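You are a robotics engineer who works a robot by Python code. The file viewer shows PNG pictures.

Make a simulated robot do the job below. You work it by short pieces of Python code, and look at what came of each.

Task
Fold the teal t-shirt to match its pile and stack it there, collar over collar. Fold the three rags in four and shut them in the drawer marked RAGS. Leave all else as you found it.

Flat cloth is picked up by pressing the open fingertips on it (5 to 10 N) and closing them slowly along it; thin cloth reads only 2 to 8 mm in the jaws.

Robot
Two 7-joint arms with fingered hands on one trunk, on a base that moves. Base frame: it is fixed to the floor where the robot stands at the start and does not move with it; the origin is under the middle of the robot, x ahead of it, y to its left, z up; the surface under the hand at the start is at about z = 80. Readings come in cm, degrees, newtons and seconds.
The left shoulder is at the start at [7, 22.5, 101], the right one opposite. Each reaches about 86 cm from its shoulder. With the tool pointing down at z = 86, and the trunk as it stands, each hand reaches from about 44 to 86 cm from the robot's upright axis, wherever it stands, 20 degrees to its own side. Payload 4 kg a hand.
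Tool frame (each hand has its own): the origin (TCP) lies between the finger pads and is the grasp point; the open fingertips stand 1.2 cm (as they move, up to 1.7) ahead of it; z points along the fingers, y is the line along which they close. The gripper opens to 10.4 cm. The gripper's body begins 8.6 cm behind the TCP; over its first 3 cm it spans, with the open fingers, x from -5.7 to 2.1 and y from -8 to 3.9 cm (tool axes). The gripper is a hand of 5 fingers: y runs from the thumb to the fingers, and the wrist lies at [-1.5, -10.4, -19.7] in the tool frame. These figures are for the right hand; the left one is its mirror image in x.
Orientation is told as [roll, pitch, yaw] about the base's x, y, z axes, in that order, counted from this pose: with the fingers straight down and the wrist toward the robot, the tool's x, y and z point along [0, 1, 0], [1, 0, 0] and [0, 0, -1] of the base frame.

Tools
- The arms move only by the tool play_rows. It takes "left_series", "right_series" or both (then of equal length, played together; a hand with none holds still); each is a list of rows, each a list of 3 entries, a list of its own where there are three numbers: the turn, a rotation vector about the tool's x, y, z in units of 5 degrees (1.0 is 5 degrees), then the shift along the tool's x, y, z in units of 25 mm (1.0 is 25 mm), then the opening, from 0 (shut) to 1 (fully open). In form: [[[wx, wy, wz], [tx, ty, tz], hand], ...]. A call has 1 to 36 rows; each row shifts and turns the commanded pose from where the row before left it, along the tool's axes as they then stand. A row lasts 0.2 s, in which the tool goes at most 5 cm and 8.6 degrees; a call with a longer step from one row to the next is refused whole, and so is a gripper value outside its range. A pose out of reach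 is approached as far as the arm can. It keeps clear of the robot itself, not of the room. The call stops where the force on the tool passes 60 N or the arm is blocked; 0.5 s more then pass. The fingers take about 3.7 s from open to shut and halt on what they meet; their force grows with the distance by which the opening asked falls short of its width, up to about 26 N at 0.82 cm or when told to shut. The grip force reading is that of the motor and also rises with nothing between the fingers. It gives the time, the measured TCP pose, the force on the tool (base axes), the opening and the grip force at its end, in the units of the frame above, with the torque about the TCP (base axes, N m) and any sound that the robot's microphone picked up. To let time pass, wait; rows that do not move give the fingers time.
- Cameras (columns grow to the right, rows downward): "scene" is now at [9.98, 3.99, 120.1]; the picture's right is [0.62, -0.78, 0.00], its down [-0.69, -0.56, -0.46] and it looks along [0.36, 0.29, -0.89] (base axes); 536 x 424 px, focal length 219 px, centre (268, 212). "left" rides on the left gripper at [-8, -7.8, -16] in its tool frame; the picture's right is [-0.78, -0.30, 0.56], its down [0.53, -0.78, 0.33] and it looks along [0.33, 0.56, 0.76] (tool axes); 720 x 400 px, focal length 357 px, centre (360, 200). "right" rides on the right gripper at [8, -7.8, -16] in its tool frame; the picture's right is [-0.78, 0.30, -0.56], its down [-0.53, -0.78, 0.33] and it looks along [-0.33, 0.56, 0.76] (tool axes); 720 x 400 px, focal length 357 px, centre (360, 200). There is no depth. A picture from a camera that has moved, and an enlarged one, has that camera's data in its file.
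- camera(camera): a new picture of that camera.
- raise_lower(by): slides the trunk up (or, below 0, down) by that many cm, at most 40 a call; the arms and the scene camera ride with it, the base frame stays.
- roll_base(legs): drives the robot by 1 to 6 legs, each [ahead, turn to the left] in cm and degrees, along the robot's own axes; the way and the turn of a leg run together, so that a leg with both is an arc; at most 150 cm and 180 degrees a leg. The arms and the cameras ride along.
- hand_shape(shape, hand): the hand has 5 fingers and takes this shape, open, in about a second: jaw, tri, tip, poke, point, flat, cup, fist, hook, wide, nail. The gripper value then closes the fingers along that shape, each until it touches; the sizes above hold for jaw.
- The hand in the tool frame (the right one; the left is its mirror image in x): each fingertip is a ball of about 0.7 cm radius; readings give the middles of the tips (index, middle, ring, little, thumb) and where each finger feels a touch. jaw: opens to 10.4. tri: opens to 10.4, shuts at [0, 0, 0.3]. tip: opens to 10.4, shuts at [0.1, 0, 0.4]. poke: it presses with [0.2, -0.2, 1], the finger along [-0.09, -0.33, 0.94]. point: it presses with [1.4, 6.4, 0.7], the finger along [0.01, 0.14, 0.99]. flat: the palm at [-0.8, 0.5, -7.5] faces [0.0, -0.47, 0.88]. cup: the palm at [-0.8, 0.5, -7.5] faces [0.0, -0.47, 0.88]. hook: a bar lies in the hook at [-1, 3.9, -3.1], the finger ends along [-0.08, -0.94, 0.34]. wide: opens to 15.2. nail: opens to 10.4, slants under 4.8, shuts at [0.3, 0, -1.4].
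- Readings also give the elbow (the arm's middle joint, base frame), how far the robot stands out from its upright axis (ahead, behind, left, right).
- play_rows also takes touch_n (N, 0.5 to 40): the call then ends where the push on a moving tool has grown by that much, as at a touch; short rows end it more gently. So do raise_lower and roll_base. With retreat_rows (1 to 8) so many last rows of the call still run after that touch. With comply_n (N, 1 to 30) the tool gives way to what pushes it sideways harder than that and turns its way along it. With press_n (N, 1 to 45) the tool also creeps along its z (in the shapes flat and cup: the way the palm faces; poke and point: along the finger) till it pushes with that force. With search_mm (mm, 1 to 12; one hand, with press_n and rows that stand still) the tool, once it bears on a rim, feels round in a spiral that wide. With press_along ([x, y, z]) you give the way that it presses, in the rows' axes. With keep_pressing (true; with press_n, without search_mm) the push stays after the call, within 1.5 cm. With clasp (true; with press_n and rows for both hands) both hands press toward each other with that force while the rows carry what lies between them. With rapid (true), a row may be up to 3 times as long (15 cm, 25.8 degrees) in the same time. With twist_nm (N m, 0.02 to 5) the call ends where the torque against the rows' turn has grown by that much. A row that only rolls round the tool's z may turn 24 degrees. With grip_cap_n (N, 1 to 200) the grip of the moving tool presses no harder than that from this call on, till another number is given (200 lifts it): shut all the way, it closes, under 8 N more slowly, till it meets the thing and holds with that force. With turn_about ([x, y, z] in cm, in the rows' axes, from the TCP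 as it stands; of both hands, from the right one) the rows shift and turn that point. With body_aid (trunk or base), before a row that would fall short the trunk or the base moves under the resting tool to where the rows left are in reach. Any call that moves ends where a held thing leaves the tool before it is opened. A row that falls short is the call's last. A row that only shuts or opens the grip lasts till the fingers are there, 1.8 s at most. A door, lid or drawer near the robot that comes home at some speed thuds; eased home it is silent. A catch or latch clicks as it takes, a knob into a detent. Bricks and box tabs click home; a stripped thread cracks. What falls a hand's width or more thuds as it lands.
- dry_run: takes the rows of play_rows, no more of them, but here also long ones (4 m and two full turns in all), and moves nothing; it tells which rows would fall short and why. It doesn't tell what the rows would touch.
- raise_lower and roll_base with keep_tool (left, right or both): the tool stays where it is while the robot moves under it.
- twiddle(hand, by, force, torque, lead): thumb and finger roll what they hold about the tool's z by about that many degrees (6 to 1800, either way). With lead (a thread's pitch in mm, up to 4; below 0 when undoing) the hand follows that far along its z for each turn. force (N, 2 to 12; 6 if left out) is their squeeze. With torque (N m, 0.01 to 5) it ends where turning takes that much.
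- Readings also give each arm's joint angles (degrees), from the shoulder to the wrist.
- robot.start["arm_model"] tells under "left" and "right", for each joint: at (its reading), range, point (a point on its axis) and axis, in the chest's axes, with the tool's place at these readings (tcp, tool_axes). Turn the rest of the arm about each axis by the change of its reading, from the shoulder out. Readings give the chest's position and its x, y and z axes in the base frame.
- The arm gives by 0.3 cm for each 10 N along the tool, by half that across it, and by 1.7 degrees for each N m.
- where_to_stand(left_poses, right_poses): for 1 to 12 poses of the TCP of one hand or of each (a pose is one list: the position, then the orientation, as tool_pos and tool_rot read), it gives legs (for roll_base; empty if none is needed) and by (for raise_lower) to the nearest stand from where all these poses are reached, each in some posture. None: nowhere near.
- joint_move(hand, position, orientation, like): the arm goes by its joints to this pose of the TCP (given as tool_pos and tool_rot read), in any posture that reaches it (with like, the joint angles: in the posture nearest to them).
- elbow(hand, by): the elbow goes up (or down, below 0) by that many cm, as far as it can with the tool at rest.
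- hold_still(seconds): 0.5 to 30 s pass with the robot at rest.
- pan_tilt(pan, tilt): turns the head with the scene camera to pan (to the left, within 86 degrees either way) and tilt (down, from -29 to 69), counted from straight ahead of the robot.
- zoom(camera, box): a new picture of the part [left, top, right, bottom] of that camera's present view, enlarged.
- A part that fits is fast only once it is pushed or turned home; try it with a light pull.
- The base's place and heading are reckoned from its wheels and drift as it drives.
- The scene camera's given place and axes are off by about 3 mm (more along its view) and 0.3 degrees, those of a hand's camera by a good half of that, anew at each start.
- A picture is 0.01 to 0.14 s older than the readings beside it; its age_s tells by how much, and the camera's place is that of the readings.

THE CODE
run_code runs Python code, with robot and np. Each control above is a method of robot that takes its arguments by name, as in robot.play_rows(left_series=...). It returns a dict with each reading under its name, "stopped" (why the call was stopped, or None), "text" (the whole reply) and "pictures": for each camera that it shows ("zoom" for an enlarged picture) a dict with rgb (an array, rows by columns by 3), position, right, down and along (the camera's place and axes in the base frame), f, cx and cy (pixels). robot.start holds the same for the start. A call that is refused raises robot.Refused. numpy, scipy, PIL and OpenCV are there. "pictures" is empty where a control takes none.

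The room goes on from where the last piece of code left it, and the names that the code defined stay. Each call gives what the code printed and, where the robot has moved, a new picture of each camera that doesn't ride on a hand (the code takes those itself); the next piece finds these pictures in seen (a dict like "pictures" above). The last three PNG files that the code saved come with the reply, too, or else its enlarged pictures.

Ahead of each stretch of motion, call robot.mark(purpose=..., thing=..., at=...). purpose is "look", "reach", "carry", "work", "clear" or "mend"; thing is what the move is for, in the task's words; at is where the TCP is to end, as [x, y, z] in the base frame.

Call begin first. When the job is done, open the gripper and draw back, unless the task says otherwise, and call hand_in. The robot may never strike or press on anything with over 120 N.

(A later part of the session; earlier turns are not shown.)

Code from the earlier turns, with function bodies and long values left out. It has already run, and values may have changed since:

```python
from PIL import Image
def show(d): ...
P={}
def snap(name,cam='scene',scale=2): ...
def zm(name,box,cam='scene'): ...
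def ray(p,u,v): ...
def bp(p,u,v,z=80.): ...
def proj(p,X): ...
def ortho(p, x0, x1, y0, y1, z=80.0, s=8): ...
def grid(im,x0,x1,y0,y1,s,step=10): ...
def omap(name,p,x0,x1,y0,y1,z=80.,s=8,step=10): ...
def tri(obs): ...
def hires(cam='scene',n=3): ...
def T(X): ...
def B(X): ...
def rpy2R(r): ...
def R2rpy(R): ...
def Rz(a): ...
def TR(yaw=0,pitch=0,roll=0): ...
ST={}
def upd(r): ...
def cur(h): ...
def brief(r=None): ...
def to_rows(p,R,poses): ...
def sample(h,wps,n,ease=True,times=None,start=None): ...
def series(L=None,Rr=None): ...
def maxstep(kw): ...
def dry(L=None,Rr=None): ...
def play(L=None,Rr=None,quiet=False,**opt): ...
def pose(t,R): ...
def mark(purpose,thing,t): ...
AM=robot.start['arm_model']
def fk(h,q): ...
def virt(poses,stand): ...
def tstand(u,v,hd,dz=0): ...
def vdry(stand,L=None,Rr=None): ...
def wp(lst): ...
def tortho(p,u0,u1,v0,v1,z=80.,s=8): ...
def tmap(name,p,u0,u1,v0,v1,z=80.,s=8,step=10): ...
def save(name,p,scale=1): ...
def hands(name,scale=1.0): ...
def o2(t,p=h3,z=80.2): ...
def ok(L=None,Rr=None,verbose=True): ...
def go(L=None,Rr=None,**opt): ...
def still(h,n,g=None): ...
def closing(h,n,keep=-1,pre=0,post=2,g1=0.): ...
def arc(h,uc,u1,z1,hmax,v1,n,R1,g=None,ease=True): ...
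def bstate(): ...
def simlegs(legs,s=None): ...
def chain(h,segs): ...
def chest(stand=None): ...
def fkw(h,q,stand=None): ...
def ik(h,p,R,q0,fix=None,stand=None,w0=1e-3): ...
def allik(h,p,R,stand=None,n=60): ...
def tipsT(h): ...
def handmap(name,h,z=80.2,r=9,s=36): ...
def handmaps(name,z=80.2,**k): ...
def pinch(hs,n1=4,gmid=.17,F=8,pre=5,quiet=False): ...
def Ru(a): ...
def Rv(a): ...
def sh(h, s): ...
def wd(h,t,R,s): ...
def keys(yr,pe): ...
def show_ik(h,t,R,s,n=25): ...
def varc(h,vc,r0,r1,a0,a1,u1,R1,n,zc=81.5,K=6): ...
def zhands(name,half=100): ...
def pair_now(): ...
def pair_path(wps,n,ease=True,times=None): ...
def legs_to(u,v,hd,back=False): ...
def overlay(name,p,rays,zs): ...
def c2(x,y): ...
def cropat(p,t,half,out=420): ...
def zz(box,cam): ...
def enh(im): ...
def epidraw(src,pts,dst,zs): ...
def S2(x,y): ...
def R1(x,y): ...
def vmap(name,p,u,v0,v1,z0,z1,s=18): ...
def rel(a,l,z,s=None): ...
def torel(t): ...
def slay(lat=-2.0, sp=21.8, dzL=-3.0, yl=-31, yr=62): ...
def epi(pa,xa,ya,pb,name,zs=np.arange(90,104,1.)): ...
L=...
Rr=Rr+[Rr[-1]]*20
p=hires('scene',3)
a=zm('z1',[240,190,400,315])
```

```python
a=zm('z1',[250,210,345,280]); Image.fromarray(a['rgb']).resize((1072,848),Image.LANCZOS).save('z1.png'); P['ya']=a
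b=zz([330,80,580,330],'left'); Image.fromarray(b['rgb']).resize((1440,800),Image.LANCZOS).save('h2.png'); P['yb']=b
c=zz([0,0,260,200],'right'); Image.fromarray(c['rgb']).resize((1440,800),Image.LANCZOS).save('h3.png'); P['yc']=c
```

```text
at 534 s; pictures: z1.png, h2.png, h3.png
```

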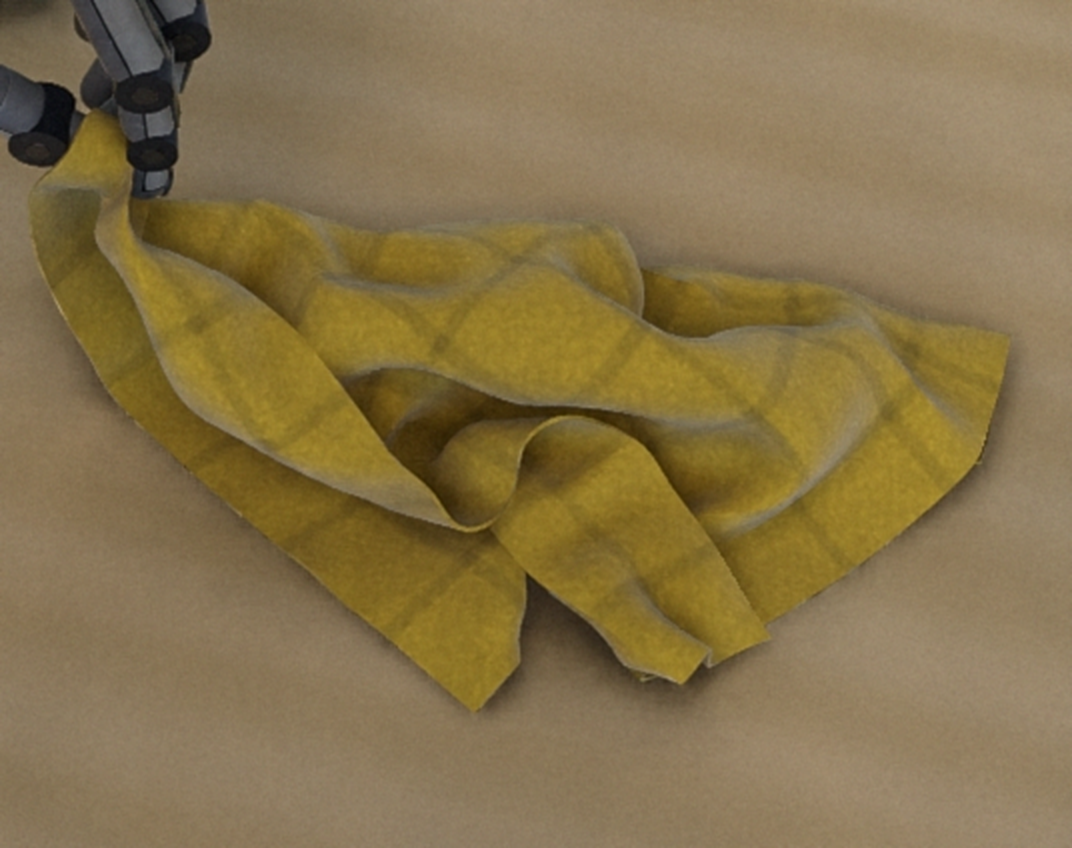

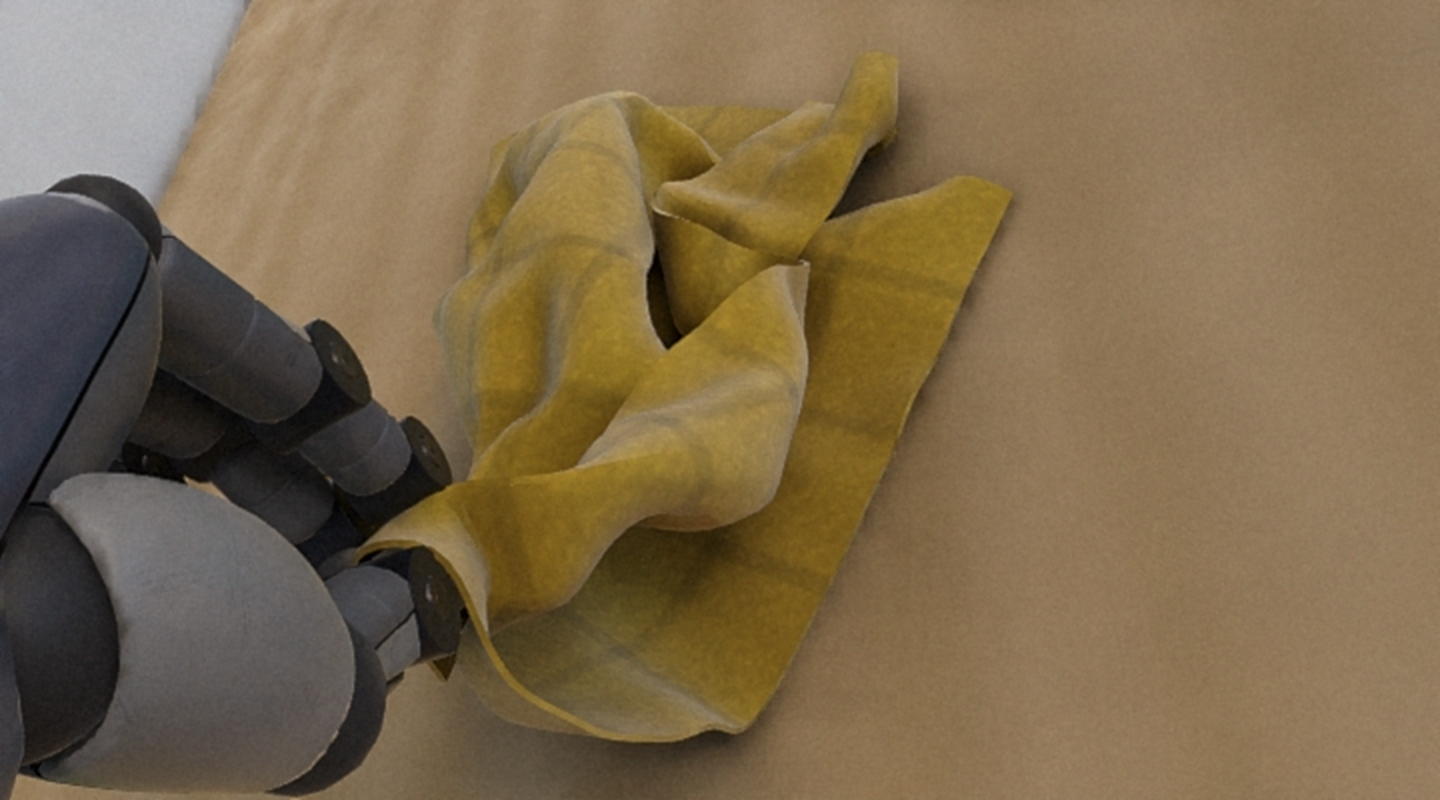

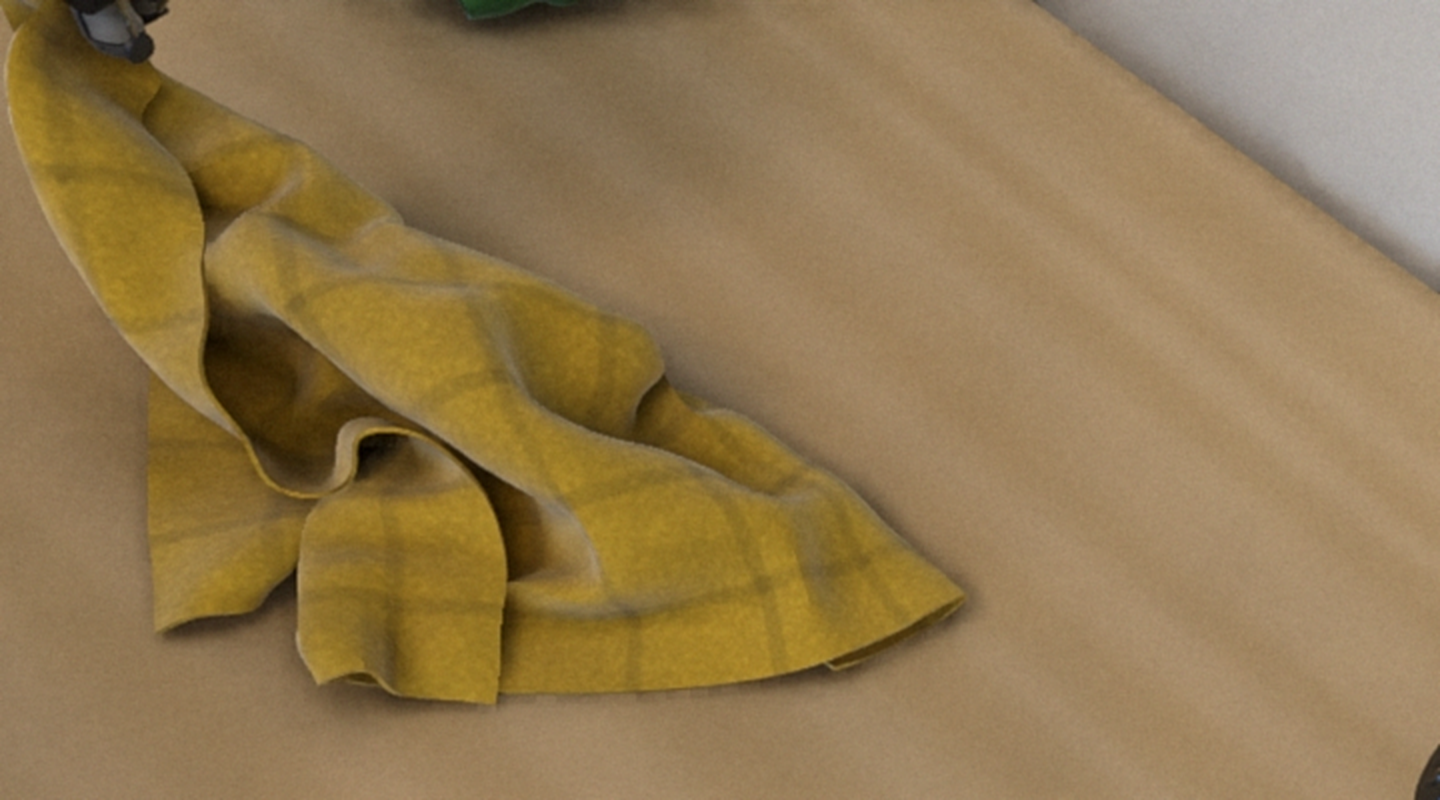

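```python
A,Bb,C=P['ya'],P['yb'],P['yc']
for nm,o in dict(tip=[(A,476,712),(Bb,1012,195),(C,157,633)],r1=[(A,520,662),(Bb,965,177),(C,255,610)],r2=[(A,527,575),(Bb,825,222),(C,297,560)],c2=[(A,770,638),(C,495,704)],x=[(A,400,620),(Bb,962,297),(C,149,533)],lobe=[(A,682,684),(C,320,685)]).items():
    X,e=tri([(p,x/2,y/2) for p,x,y in o]); print(nm,T(X).round(2),e)
```

```text
tip [48.11 37.81 80.04] [array([2.1, 5.4]), array([ 4. , -0.3]), array([ 4.1, -7. ])]
r1 [49.57 36.9  80.37] [array([3.7, 7.7]), array([-9.7,  4.4]), array([-7.5, -2.6])]
r2 [51.93 37.35 80.98] [array([2. , 5.5]), array([ 8.9, -1.3]), array([  7.6, -10.5])]
c2 [52.56 30.87 79.93] [array([1.5, 6.2]), array([ 1.8, -5.5])]
x [49.72 40.52 80.41] [array([-3.2,  8.3]), array([-0.9, -3.6]), array([ 6.4, -5.6])]
lobe [49.6  32.92 81.3 ] [array([1.5, 6.4]), array([ 2. , -5.8])]
at 534 s; pictures: none, as the robot has not moved
```

```python
mark('mend','yellow rag',[50,38.6,81.3])
L=sample('left',[([63.5,51,90],TR(-70,15,0),0)],8); L=L+[L[-1]]*12
Rr=sample('right',[([50,22,95],TR(60,3,6),.45),([49.5,35,88],TR(90,2,0),.45)],20)
go(L,Rr)
a=zm('z1',[250,200,345,280]); Image.fromarray(a['rgb']).resize((1072,848),Image.LANCZOS).save('z1.png'); P['ya']=a
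handmap('h1','right',80.4,r=11,s=30)
hands('y22')
```

```text
t 538.8 stopped None base [-11.02, 30.9, 16.6] chest z 115.18
  left T [63.49 51.03 89.98] rot [ -0.2 -15.1 -70.1] F [-0.9, 0.8, -0.3] w 0.04 ff 25.3 elb [ 32.  79. 111.] q [78, 55, -87, 78, 130, -48, -63]
  right T [49.58 34.99 87.82] rot [ 0.2 -1.6 89.9] F [-0.1, 0.1, 0.2] w 4.56 ff 0.2 elb [ 34.  -2. 103.] q [66, 19, -71, 90, 87, -66, -32]
  > left joints allow a turn about the tool's z of: [120.0, -30.0]
  > right joints allow a turn about the tool's z of: [190.0, -140.0]
at 539 s; pictures: scene, z1.png, h1.png, y22.png
```

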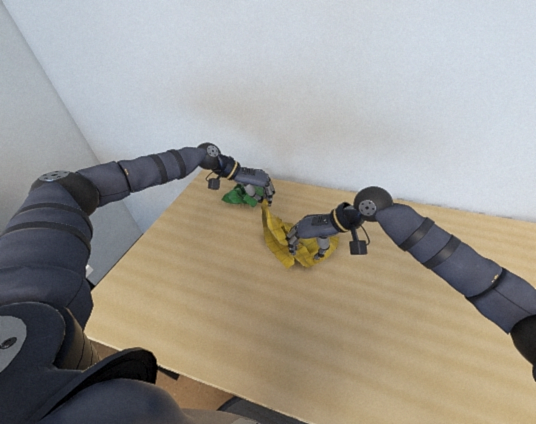

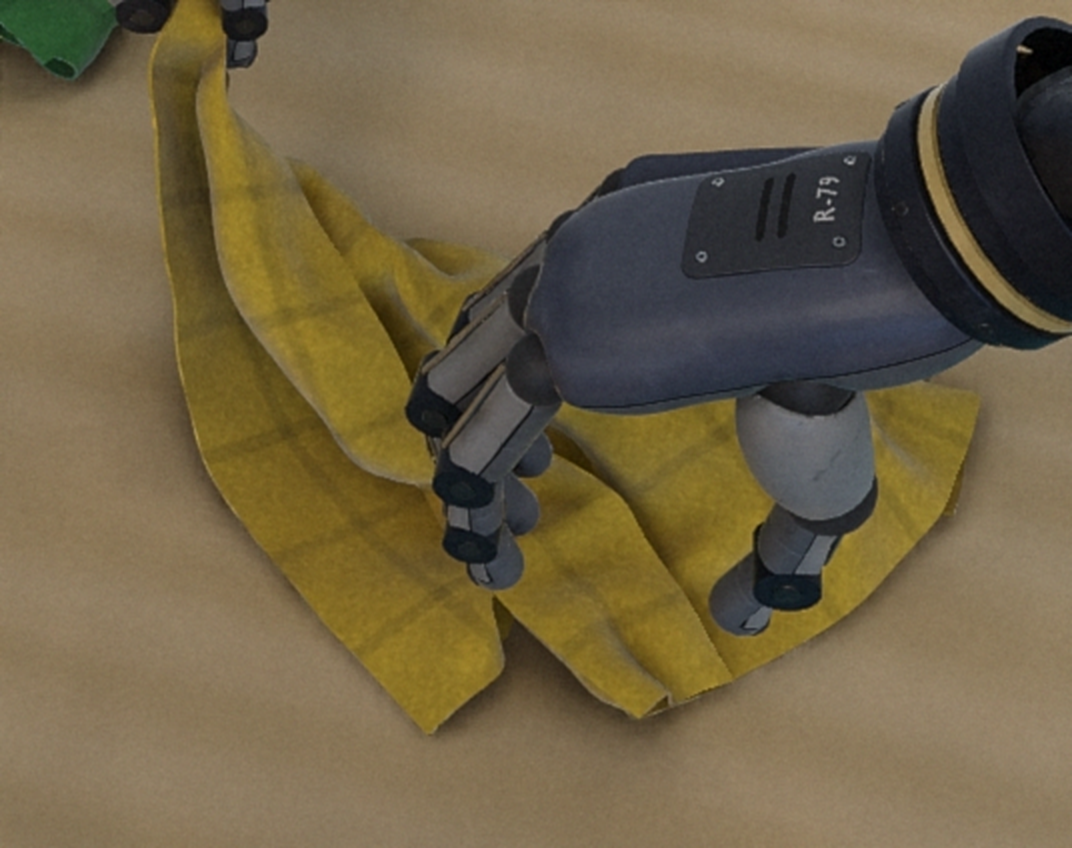

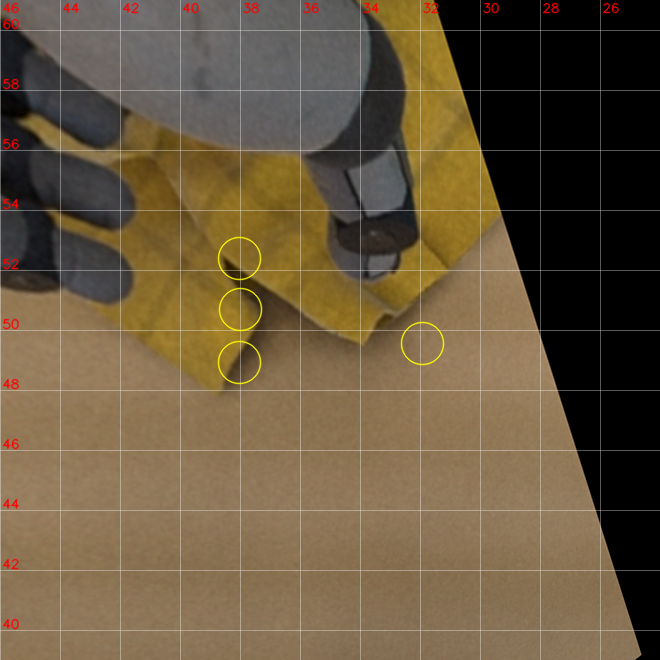

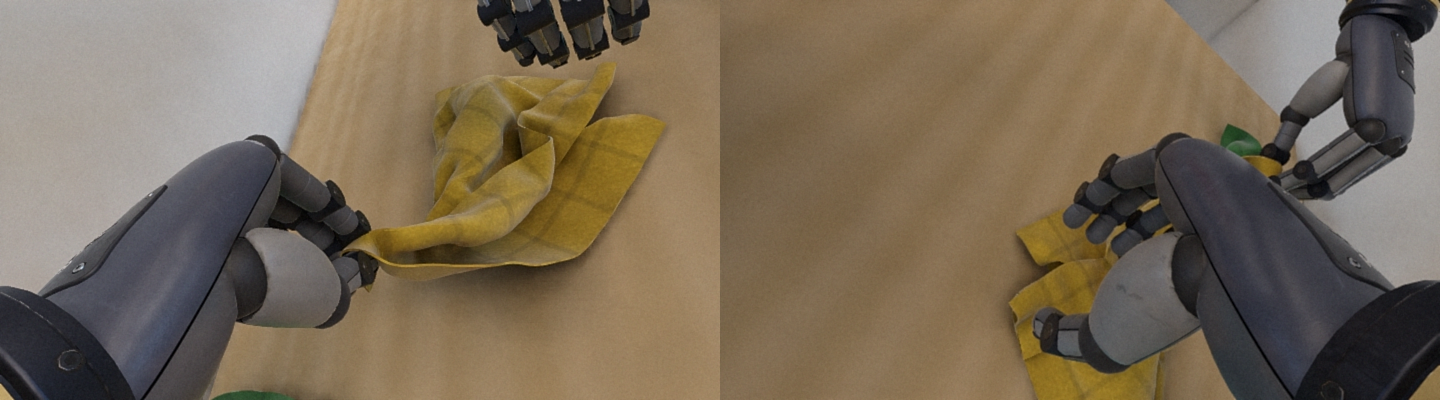

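```python
Rr=sample('right',[([50.3,38.7,85.5],TR(78,2),.44),([50.6,39.0,82.1],TR(72,2),.44)],6)
go(None,Rr,quiet=True)
play(None,still('right',5),press_n=9,keep_pressing=True,quiet=True)
print(T(cur('right')[0]),ST['right_force'],ST['right_fingertips'])
b0=zz([250,170,430,370],'right'); c0=zz([540,60,720,220],'left')
play(None,closing('right',3,0,post=0,g1=.3),press_n=9,keep_pressing=True,quiet=True)
print(T(cur('right')[0]),ST['right_force'],ST['right_fingertips'])
b=zz([250,170,430,370],'right'); c=zz([540,60,720,220],'left')
Image.fromarray(np.vstack([np.hstack([b0['rgb'],b['rgb']]),np.hstack([c0['rgb'],c['rgb']])])).save('h2.png')
a=zm('z1',[270,235,320,280])
```

```text
[50.59 39.11 81.24] [0.3, -0.3, 9.0] [[0.68, 3.03, 0.39], [-1.11, 2.99, 0.38], [-2.81, 3.04, 0.13], [-4.31, 3.24, -1.23], [0.01, -3.09, 0.34]]
[50.58 39.37 81.21] [0.1, 4.6, 9.2] [[0.62, 2.36, 0.41], [-1.09, 2.43, 0.46], [-2.8, 2.43, 0.13], [-4.36, 2.42, -1.26], [0.03, -2.13, 0.2]]
at 544 s; pictures: scene, h2.png, z1.png
```

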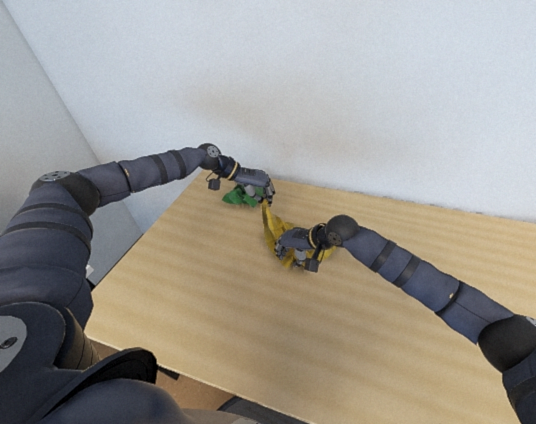

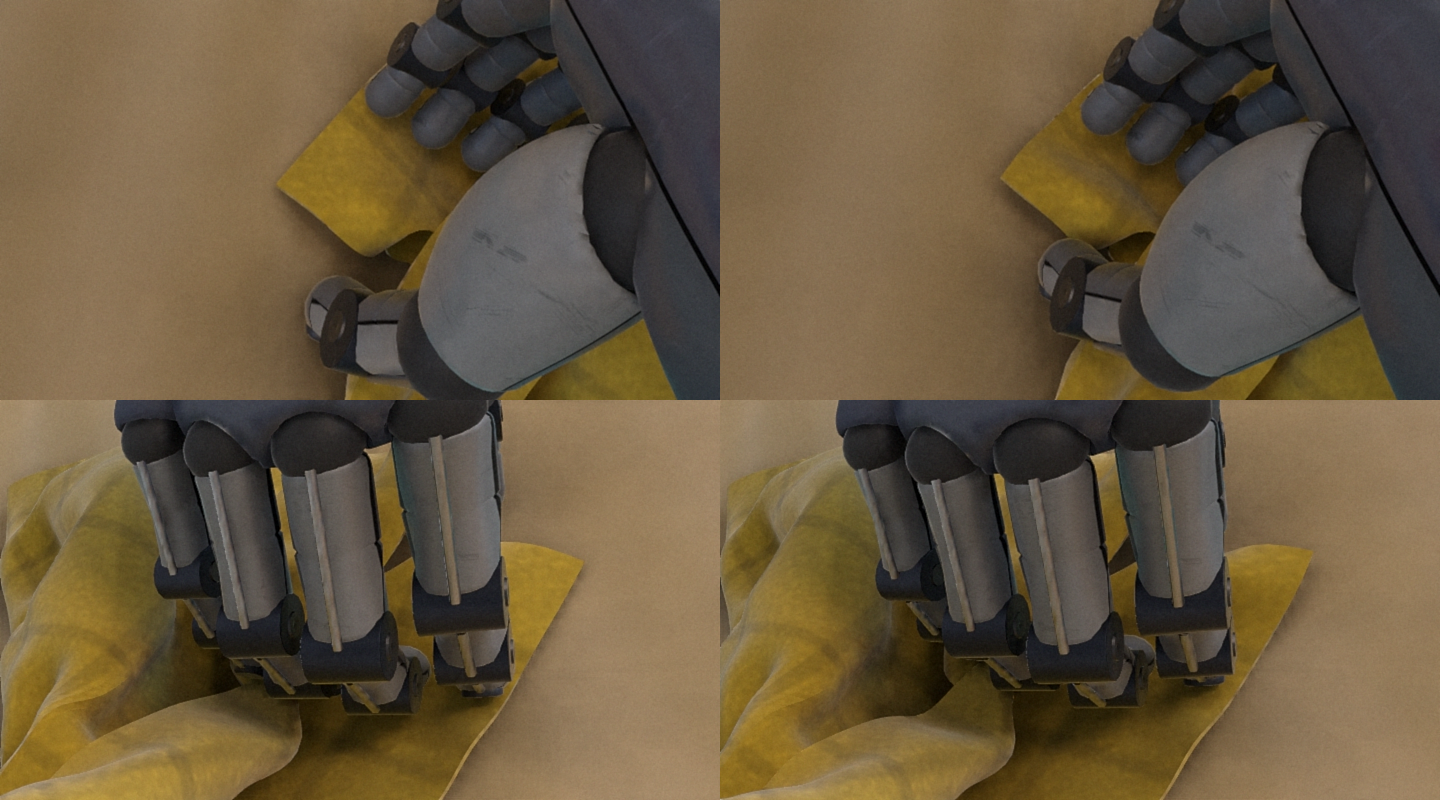

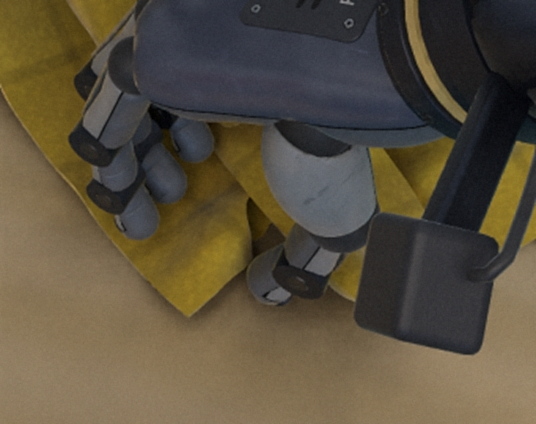

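```python
play(None,closing('right',3,0,post=0,g1=.17),press_n=9,keep_pressing=True,quiet=True)
print(T(cur('right')[0]),ST['right_force'],ST['right_fingertips'])
b0=zz([250,170,430,370],'right'); a0=zz([270,235,320,280],'scene')
Image.fromarray(b0['rgb']).save('h2.png'); Image.fromarray(a0['rgb']).save('z1.png')
```

```text
[50.61 39.33 81.19] [0.3, 3.4, 11.9] [[0.55, 1.69, 0.46], [-1.16, 1.65, 0.4], [-2.66, 1.71, 0.06], [-4.3, 1.92, -1.15], [-0.03, -1.23, 0.22]]
at 546 s; pictures: scene, h2.png, z1.png
```

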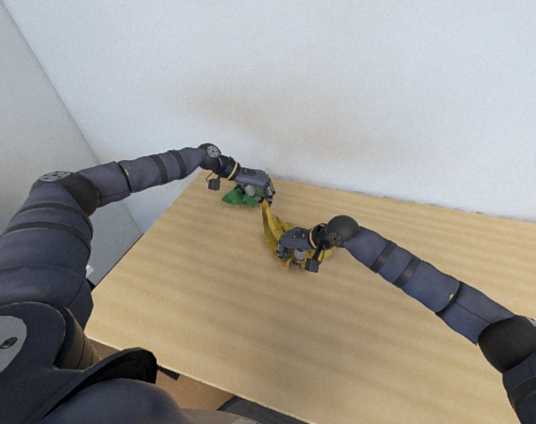

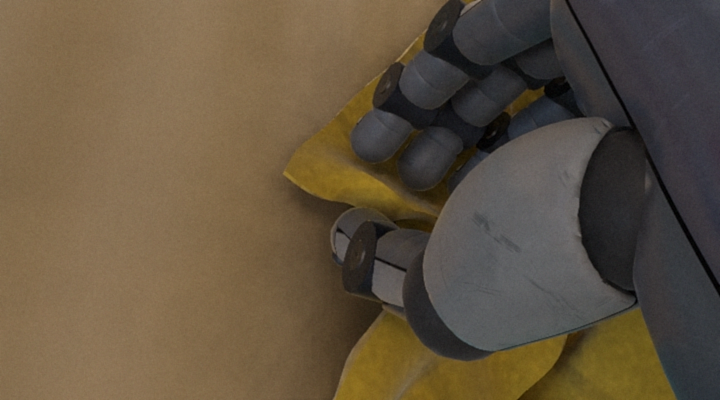

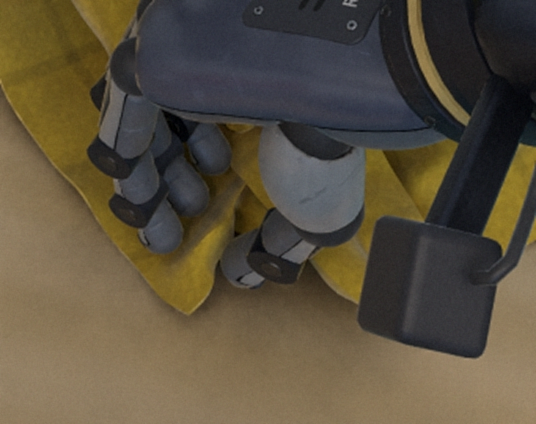

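```python
play(None,closing('right',3,0,post=2,g1=0),press_n=9,quiet=True)
print(T(cur('right')[0]),ST['right_force'],ST['right_fingertips'],ST['right_gripper_width'])
b0=zz([250,170,430,370],'right'); a0=zz([270,235,320,280],'scene')
Image.fromarray(b0['rgb']).save('h2.png'); Image.fromarray(a0['rgb']).save('z1.png')
```

```text
[50.5  39.25 81.1 ] [0.5, 0.6, 11.7] [[0.36, 0.85, 0.3], [-1.06, 1.05, 0.3], [-2.75, 0.45, 0.11], [-4.31, 0.8, -1.23], [-0.34, -0.26, -0.02]] 0.57
at 548 s; pictures: scene, h2.png, z1.png
```

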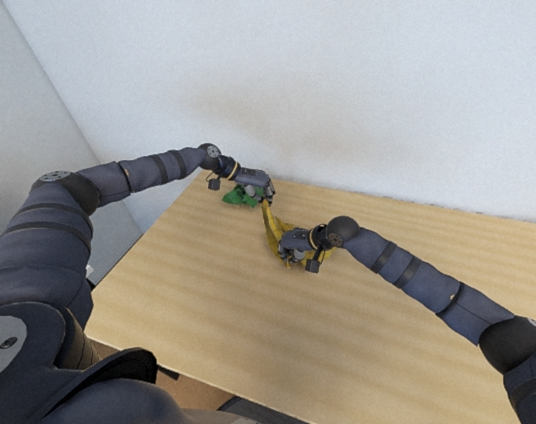

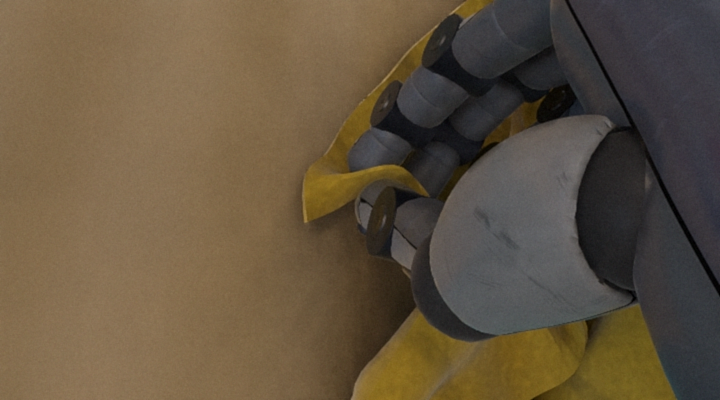

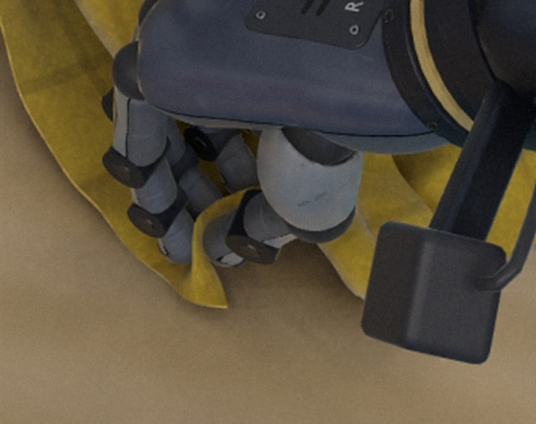

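```python
hd=bstate()[2]
mark('work','yellow rag',rel(61,9.5,114))
L=sample('left',[([63.5,50,97],TR(-60,10,0),0),([63,44,108],TR(-42,4,4),0),(rel(61,9.5,114),TR(hd-25,0,8),0)],18,times=[1,2,3])
Rr=sample('right',[([51.5,35,90],TR(65,2,5),0),([56,24,103],TR(45,0,20),0),(rel(61,-14,114),TR(hd+22,0,35),0)],18,times=[1,2,3])
print([round(np.linalg.norm(a[0]-b[0]),1) for a,b in zip(L,Rr)])
go(L,Rr)
p=hires('scene',3); P['y23']=p
a=zm('z1',[290,110,470,265]); Image.fromarray(a['rgb']).resize((1072,848),Image.LANCZOS).save('z1.png'); P['ya']=a
hands('y23'); print(ST['left_fingertips'],ST['right_fingertips'])
```

```text
[np.float64(19.6), np.float64(19.6), np.float64(19.6), np.float64(19.8), np.float64(20.0), np.float64(20.3), np.float64(20.6), np.float64(20.8), np.float64(21.1), np.float64(21.4), np.float64(21.7), np.float64(21.9), np.float64(22.3), np.float64(22.6), np.float64(23.0), np.float64(23.3), np.float64(23.4), np.float64(23.5)]
t 551.7 stopped None base [-11.02, 30.9, 16.6] chest z 115.2
  left T [ 62.63  37.22 113.86] rot [  8.3   0.  -29.6] F [-0.4, 1.0, -0.6] w 0.02 ff 26.0 elb [ 36.  67. 130.] q [122, 30, -103, 88, 90, -67, 33]
  right T [ 60.7   13.91 113.57] rot [34.8  0.1 17.3] F [2.7, 2.1, -0.4] w 0.17 ff 25.8 elb [ 30. -12. 113.] q [82, 39, -50, 80, 95, -77, 27]
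  > left joints allow a turn about the tool's z of: [100.0, -120.0]
  > right joints allow a turn about the tool's z of: [110.0, -80.0]
[[-0.88, 1.23, 0.54], [1.11, -0.02, 0.01], [2.61, 0.13, -0.06], [4.19, 0.38, -1.24], [-0.42, 0.47, -0.12]] [[0.5, 0.19, 0.23], [-1.03, 1.26, 0.48], [-2.7, 0.4, -0.03], [-4.28, 0.57, -1.15], [-0.82, 0.15, -0.15]]
at 553 s; pictures: scene, z1.png, y23.png
```

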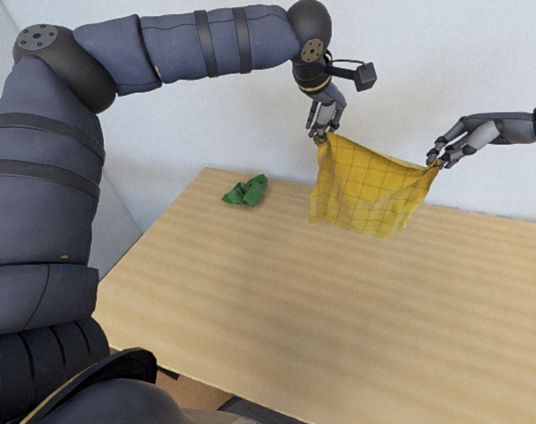

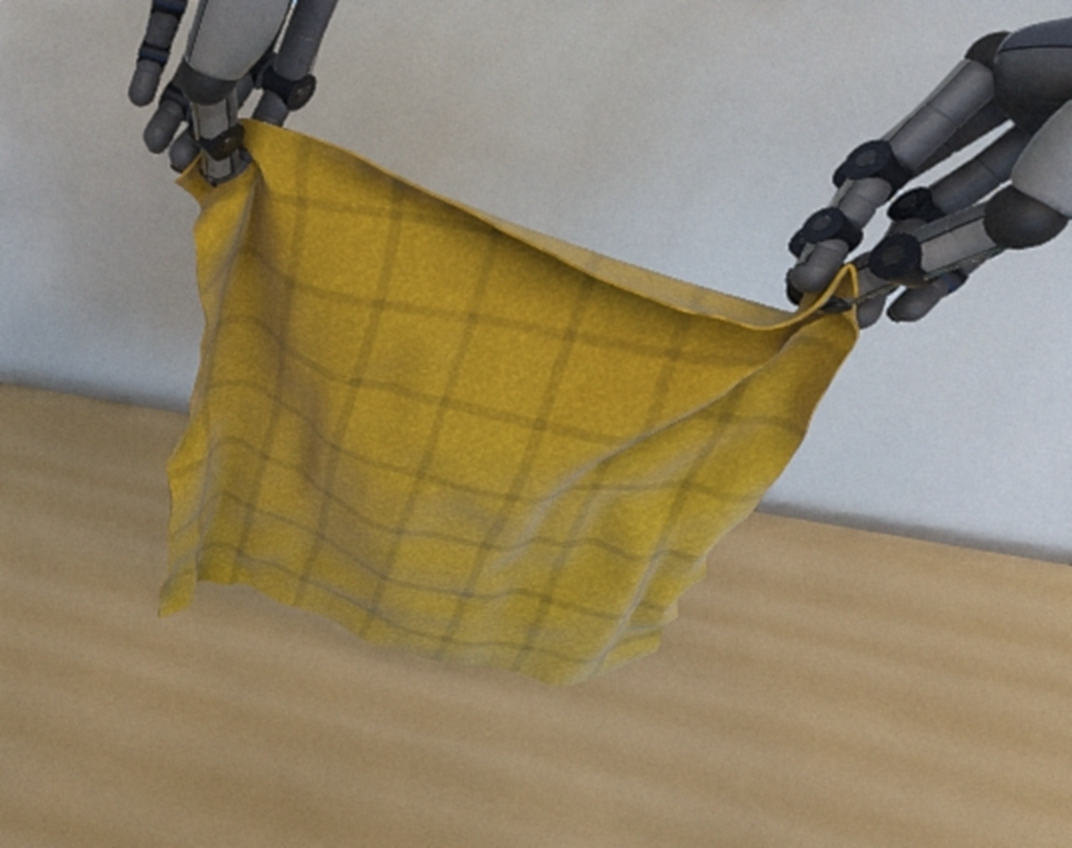

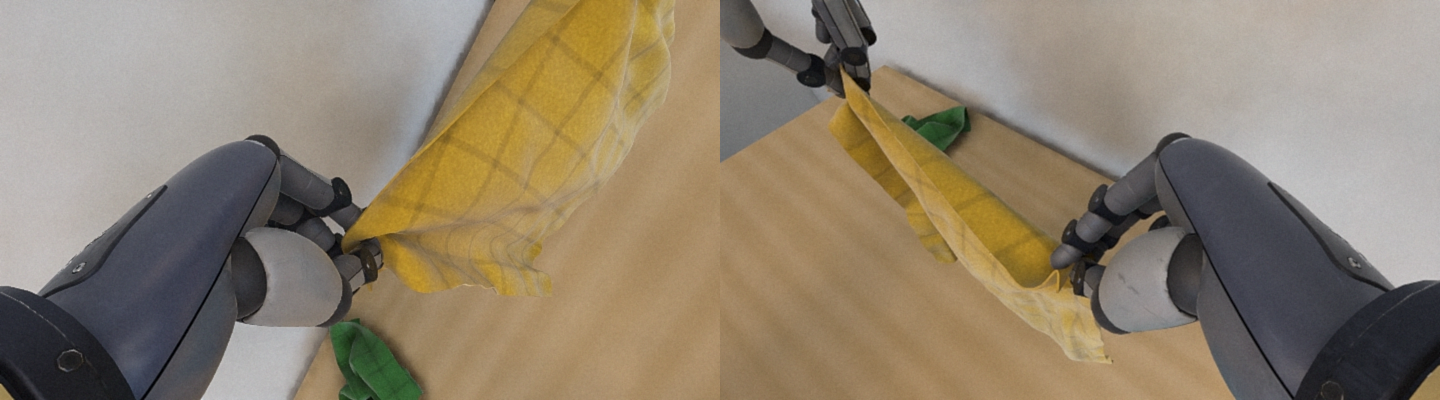

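```python
A=P['ya']
for nm,o in dict(BL=[(A,159/2,616/2),(P['y23L'],549,295)],BL2=[(A,159/2,616/2),(P['y23R'],237,262)],BR=[(A,660/2,650/2),(P['y23R'],393,363)],lobe=[(A,198/2,580/2),(P['y23L'],541,243)]).items():
    X,e=tri(o); print(nm,torel(T(X)).round(2),e)
print(torel(T(cur('left')[0])),torel(T(cur('right')[0])))
```

```text
BL [59.48  7.74 88.65] [array([-1.5, -0.5]), array([ 1.1, -1.4])]
BL2 [61.41  7.28 86.02] [array([3.3, 4.9]), array([-1.4, -4.6])]
BR [ 63.42 -17.26  91.44] [array([5.4, 3.8]), array([-2.5, -5.7])]
lobe [62.68  5.03 89.09] [array([10.,  2.]), array([-5.4,  9.4])]
[ 61.17   9.36 113.86] [ 61.12 -14.03 113.57]
at 553 s; pictures: none, as the robot has not moved
```

```python
pts=[(68.5,110.7),(66.8,107.5),(58.5,100.2),(50.0,92.8)]
Lw=[(rel(a,9.7,z),TR(hd-25,0,8),0) for a,z in pts]; Rw=[(rel(a,-14.2,z),TR(hd+25,0,35),0) for a,z in pts]
mark('work','yellow rag',Lw[-1][0])
tm=[3.2,4.6,7.4,10.2]
L=sample('left',Lw,20,times=tm); Rr=sample('right',Rw,20,times=tm)
go(L,Rr)
a=zm('z1',[280,170,460,320]); Image.fromarray(a['rgb']).resize((1072,848),Image.LANCZOS).save('z1.png'); P['ya']=a
tmap('m1',a,40,80,3,48,80.3,s=18,step=5)
hands('y24')
```

```text
t 557.1 stopped None base [-11.02, 30.9, 16.6] chest z 115.14
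  left T [51.36 38.46 92.85] rot [  7.9   0.4 -29.7] F [0.0, 1.4, -0.3] w 0.02 ff 26.1 elb [ 37.  72. 122.] q [108, 39, -115, 122, 55, -60, 69]
  right T [49.53 14.56 92.83] rot [35.   0.1 20.3] F [2.2, 2.7, -0.9] w 0.17 ff 25.7 elb [ 19. -18. 104.] q [50, 57, -52, 109, 90, -53, 26]
  > left joints allow a turn about the tool's z of: [210.0, -120.0]
  > right joints allow a turn about the tool's z of: [180.0, -170.0]
at 557 s; pictures: scene, z1.png, m1.png, y24.png
```

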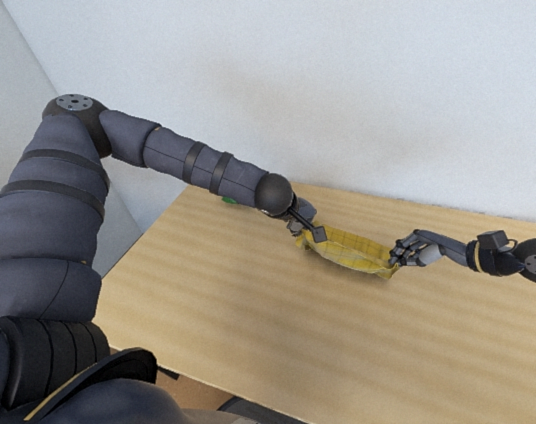

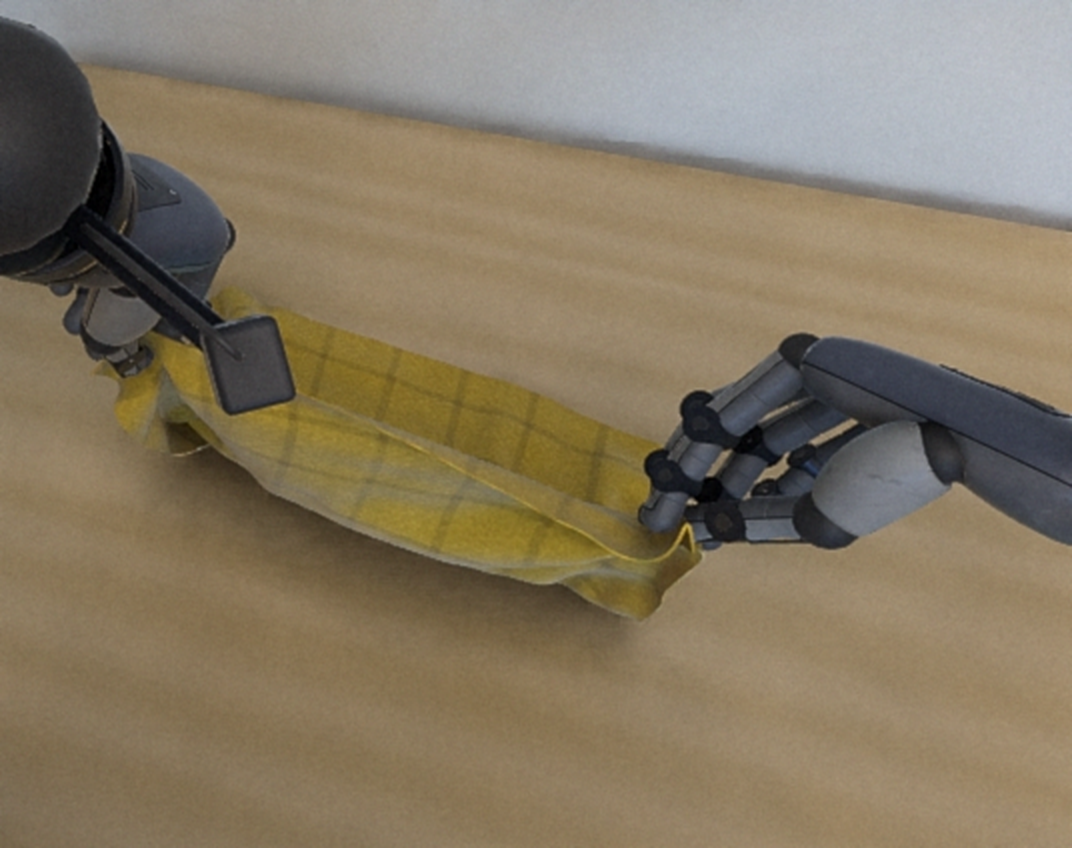

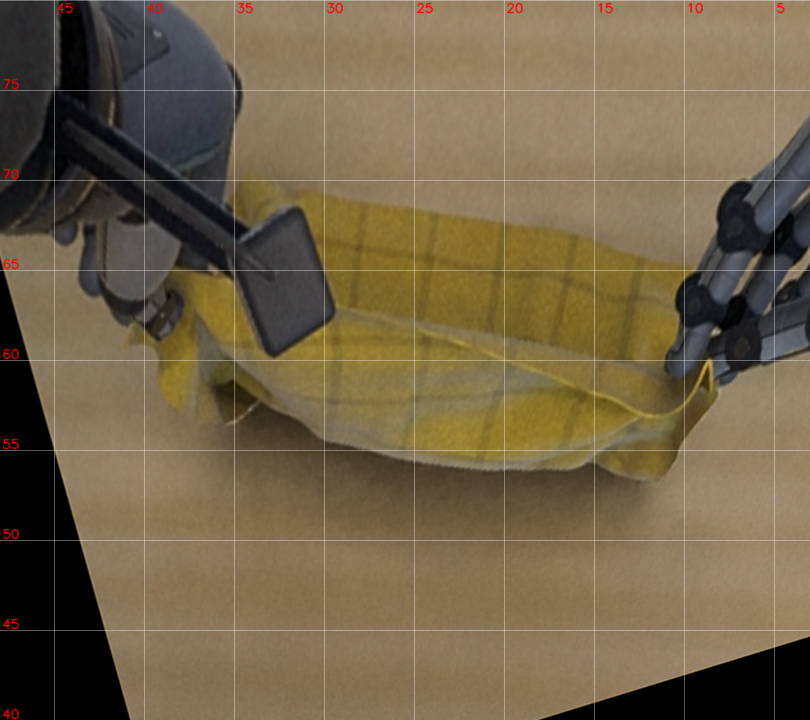

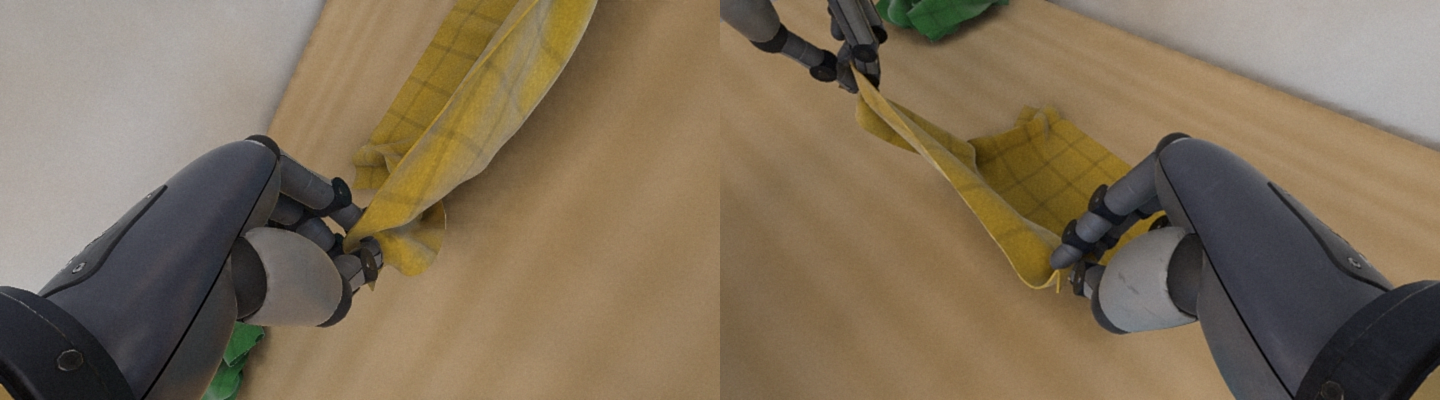

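```python
mark('work','yellow rag',[66.3,35.9,82.8])
L=sample('left',[([57,37.7,91.2],TR(-29,0,8),0),([63.2,36.6,86.8],TR(-27,-3,8),0),([66.3,35.9,83.0],TR(-25,-6,6),0)],11,times=[1,2,3])
Rr=sample('right',[([54.5,13.8,91.4],TR(20,0,35),0),([60.0,12.8,87.2],TR(20,-3,33),0),([62.8,12.1,83.6],TR(20,-6,30),0)],11,times=[1,2,3])
go(L,Rr)
a=zm('z1',[280,185,450,315]); Image.fromarray(a['rgb']).resize((1072,848),Image.LANCZOS).save('z1.png'); P['ya']=a
tmap('m1',a,42,78,2,46,80.8,s=20,step=5)
hands('y25')
```

```text
t 559.7 stopped None base [-11.02, 30.9, 16.6] chest z 115.25
  left T [66.36 35.88 83.08] rot [  5.9   5.6 -25. ] F [-1.5, 0.0, -0.2] w 0.02 ff 26.1 elb [ 42.  62. 116.] q [93, 22, -116, 78, 69, -46, 48]
  right T [62.84 12.19 83.55] rot [30.   5.9 20. ] F [0.6, 1.7, -1.2] w 0.17 ff 26.0 elb [ 28. -10. 101.] q [58, 35, -57, 67, 89, -60, 3]
  > left joints allow a turn about the tool's z of: [80.0, -100.0]
  > right joints allow a turn about the tool's z of: [120.0, -50.0]
at 560 s; pictures: scene, z1.png, m1.png, y25.png
```

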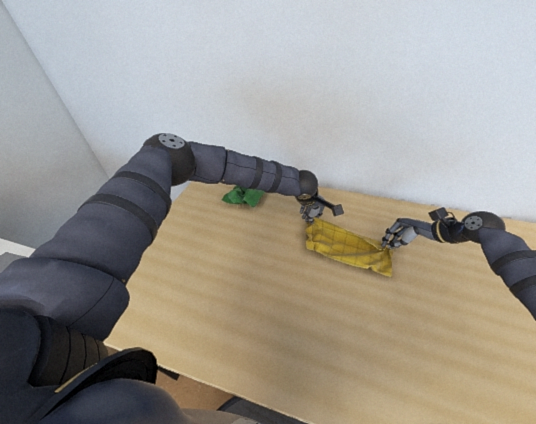

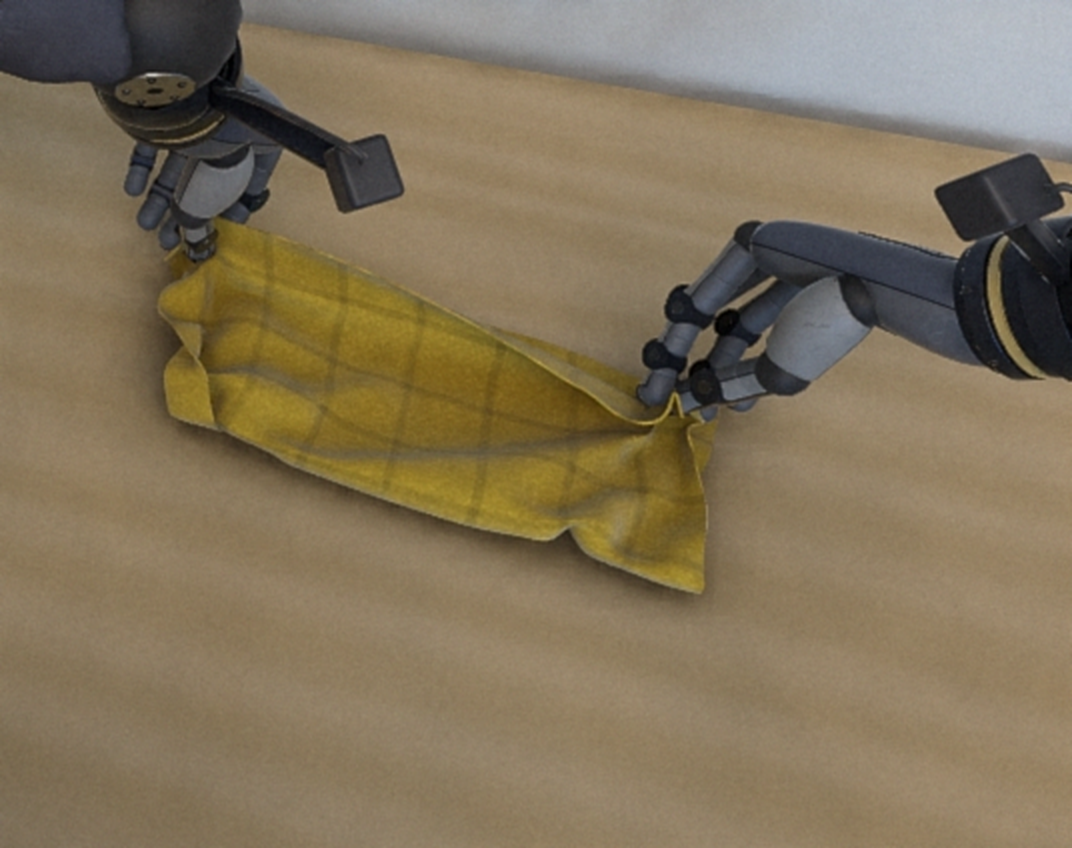

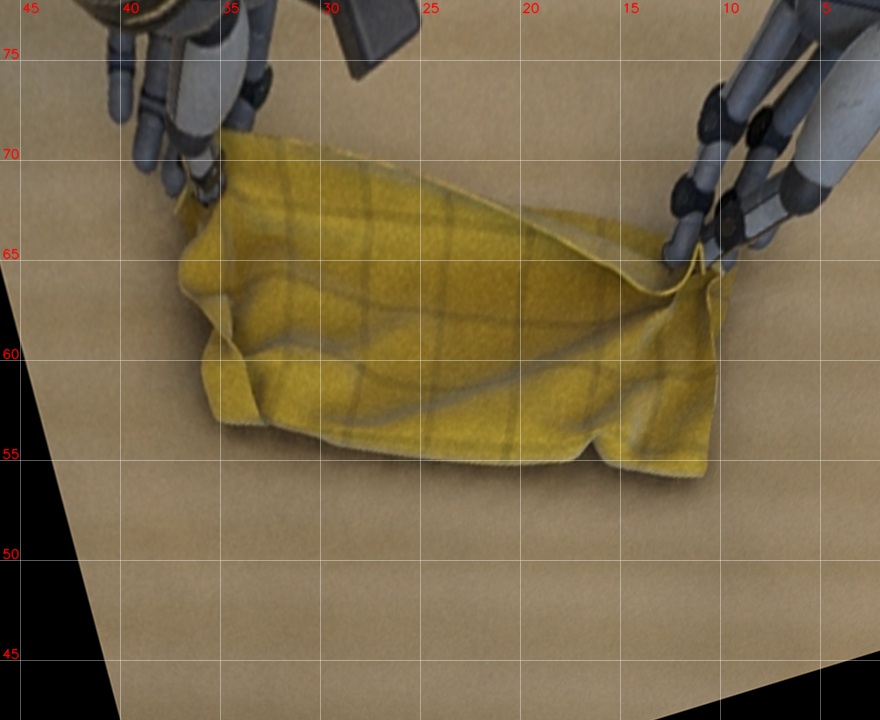

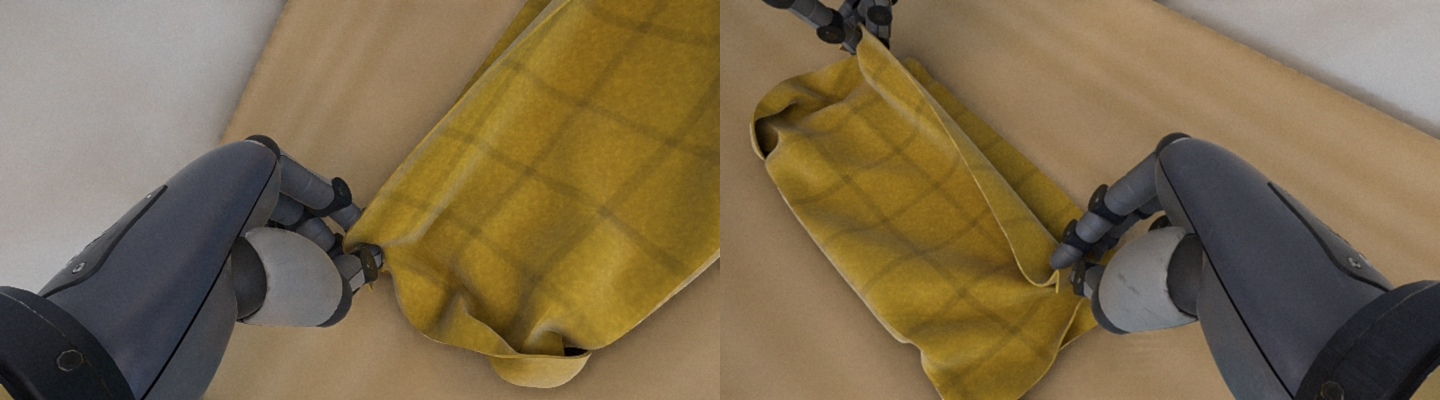

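```python
mark('clear','yellow rag',[69,39,88])
tl=T(cur('left')[0]); tr=T(cur('right')[0])
L=chain('left',[([(tl+[.9,-.2,0],None,.25)],5),([(tl+[3.2,.3,1.8],None,.3),(tl+[3.5,3,6],TR(-28,0,3),.35)],6)])
Rr=chain('right',[([(tr+[.9,.2,0],None,.25)],5),([(tr+[3.2,-.3,1.5],None,.3),(tr+[2.5,-3,6],TR(35,0,18),.35)],6)])
go(L,Rr)
a=zm('z1',[280,185,450,315]); Image.fromarray(a['rgb']).resize((1072,848),Image.LANCZOS).save('z1.png'); P['ya']=a
tmap('m1',a,42,78,2,46,80.8,s=20,step=5)
hands('y26')
```

```text
t 562.4 stopped None base [-11.02, 30.9, 16.6] chest z 115.24
  left T [69.86 38.95 89.05] rot [  3.    0.2 -27.8] F [0.3, -0.5, -2.0] w 3.43 ff 0.0 elb [ 41.  66. 118.] q [96, 29, -112, 77, 76, -42, 36]
  right T [65.38  9.12 89.58] rot [17.8 -0.1 34.8] F [2.1, 1.5, -0.2] w 3.37 ff 0.0 elb [ 31.  -9. 105.] q [67, 34, -57, 61, 91, -67, -18]
  > left joints allow a turn about the tool's z of: [70.0, -110.0]
  > right joints allow a turn about the tool's z of: [130.0, -30.0]
at 562 s; pictures: scene, z1.png, m1.png, y26.png
```

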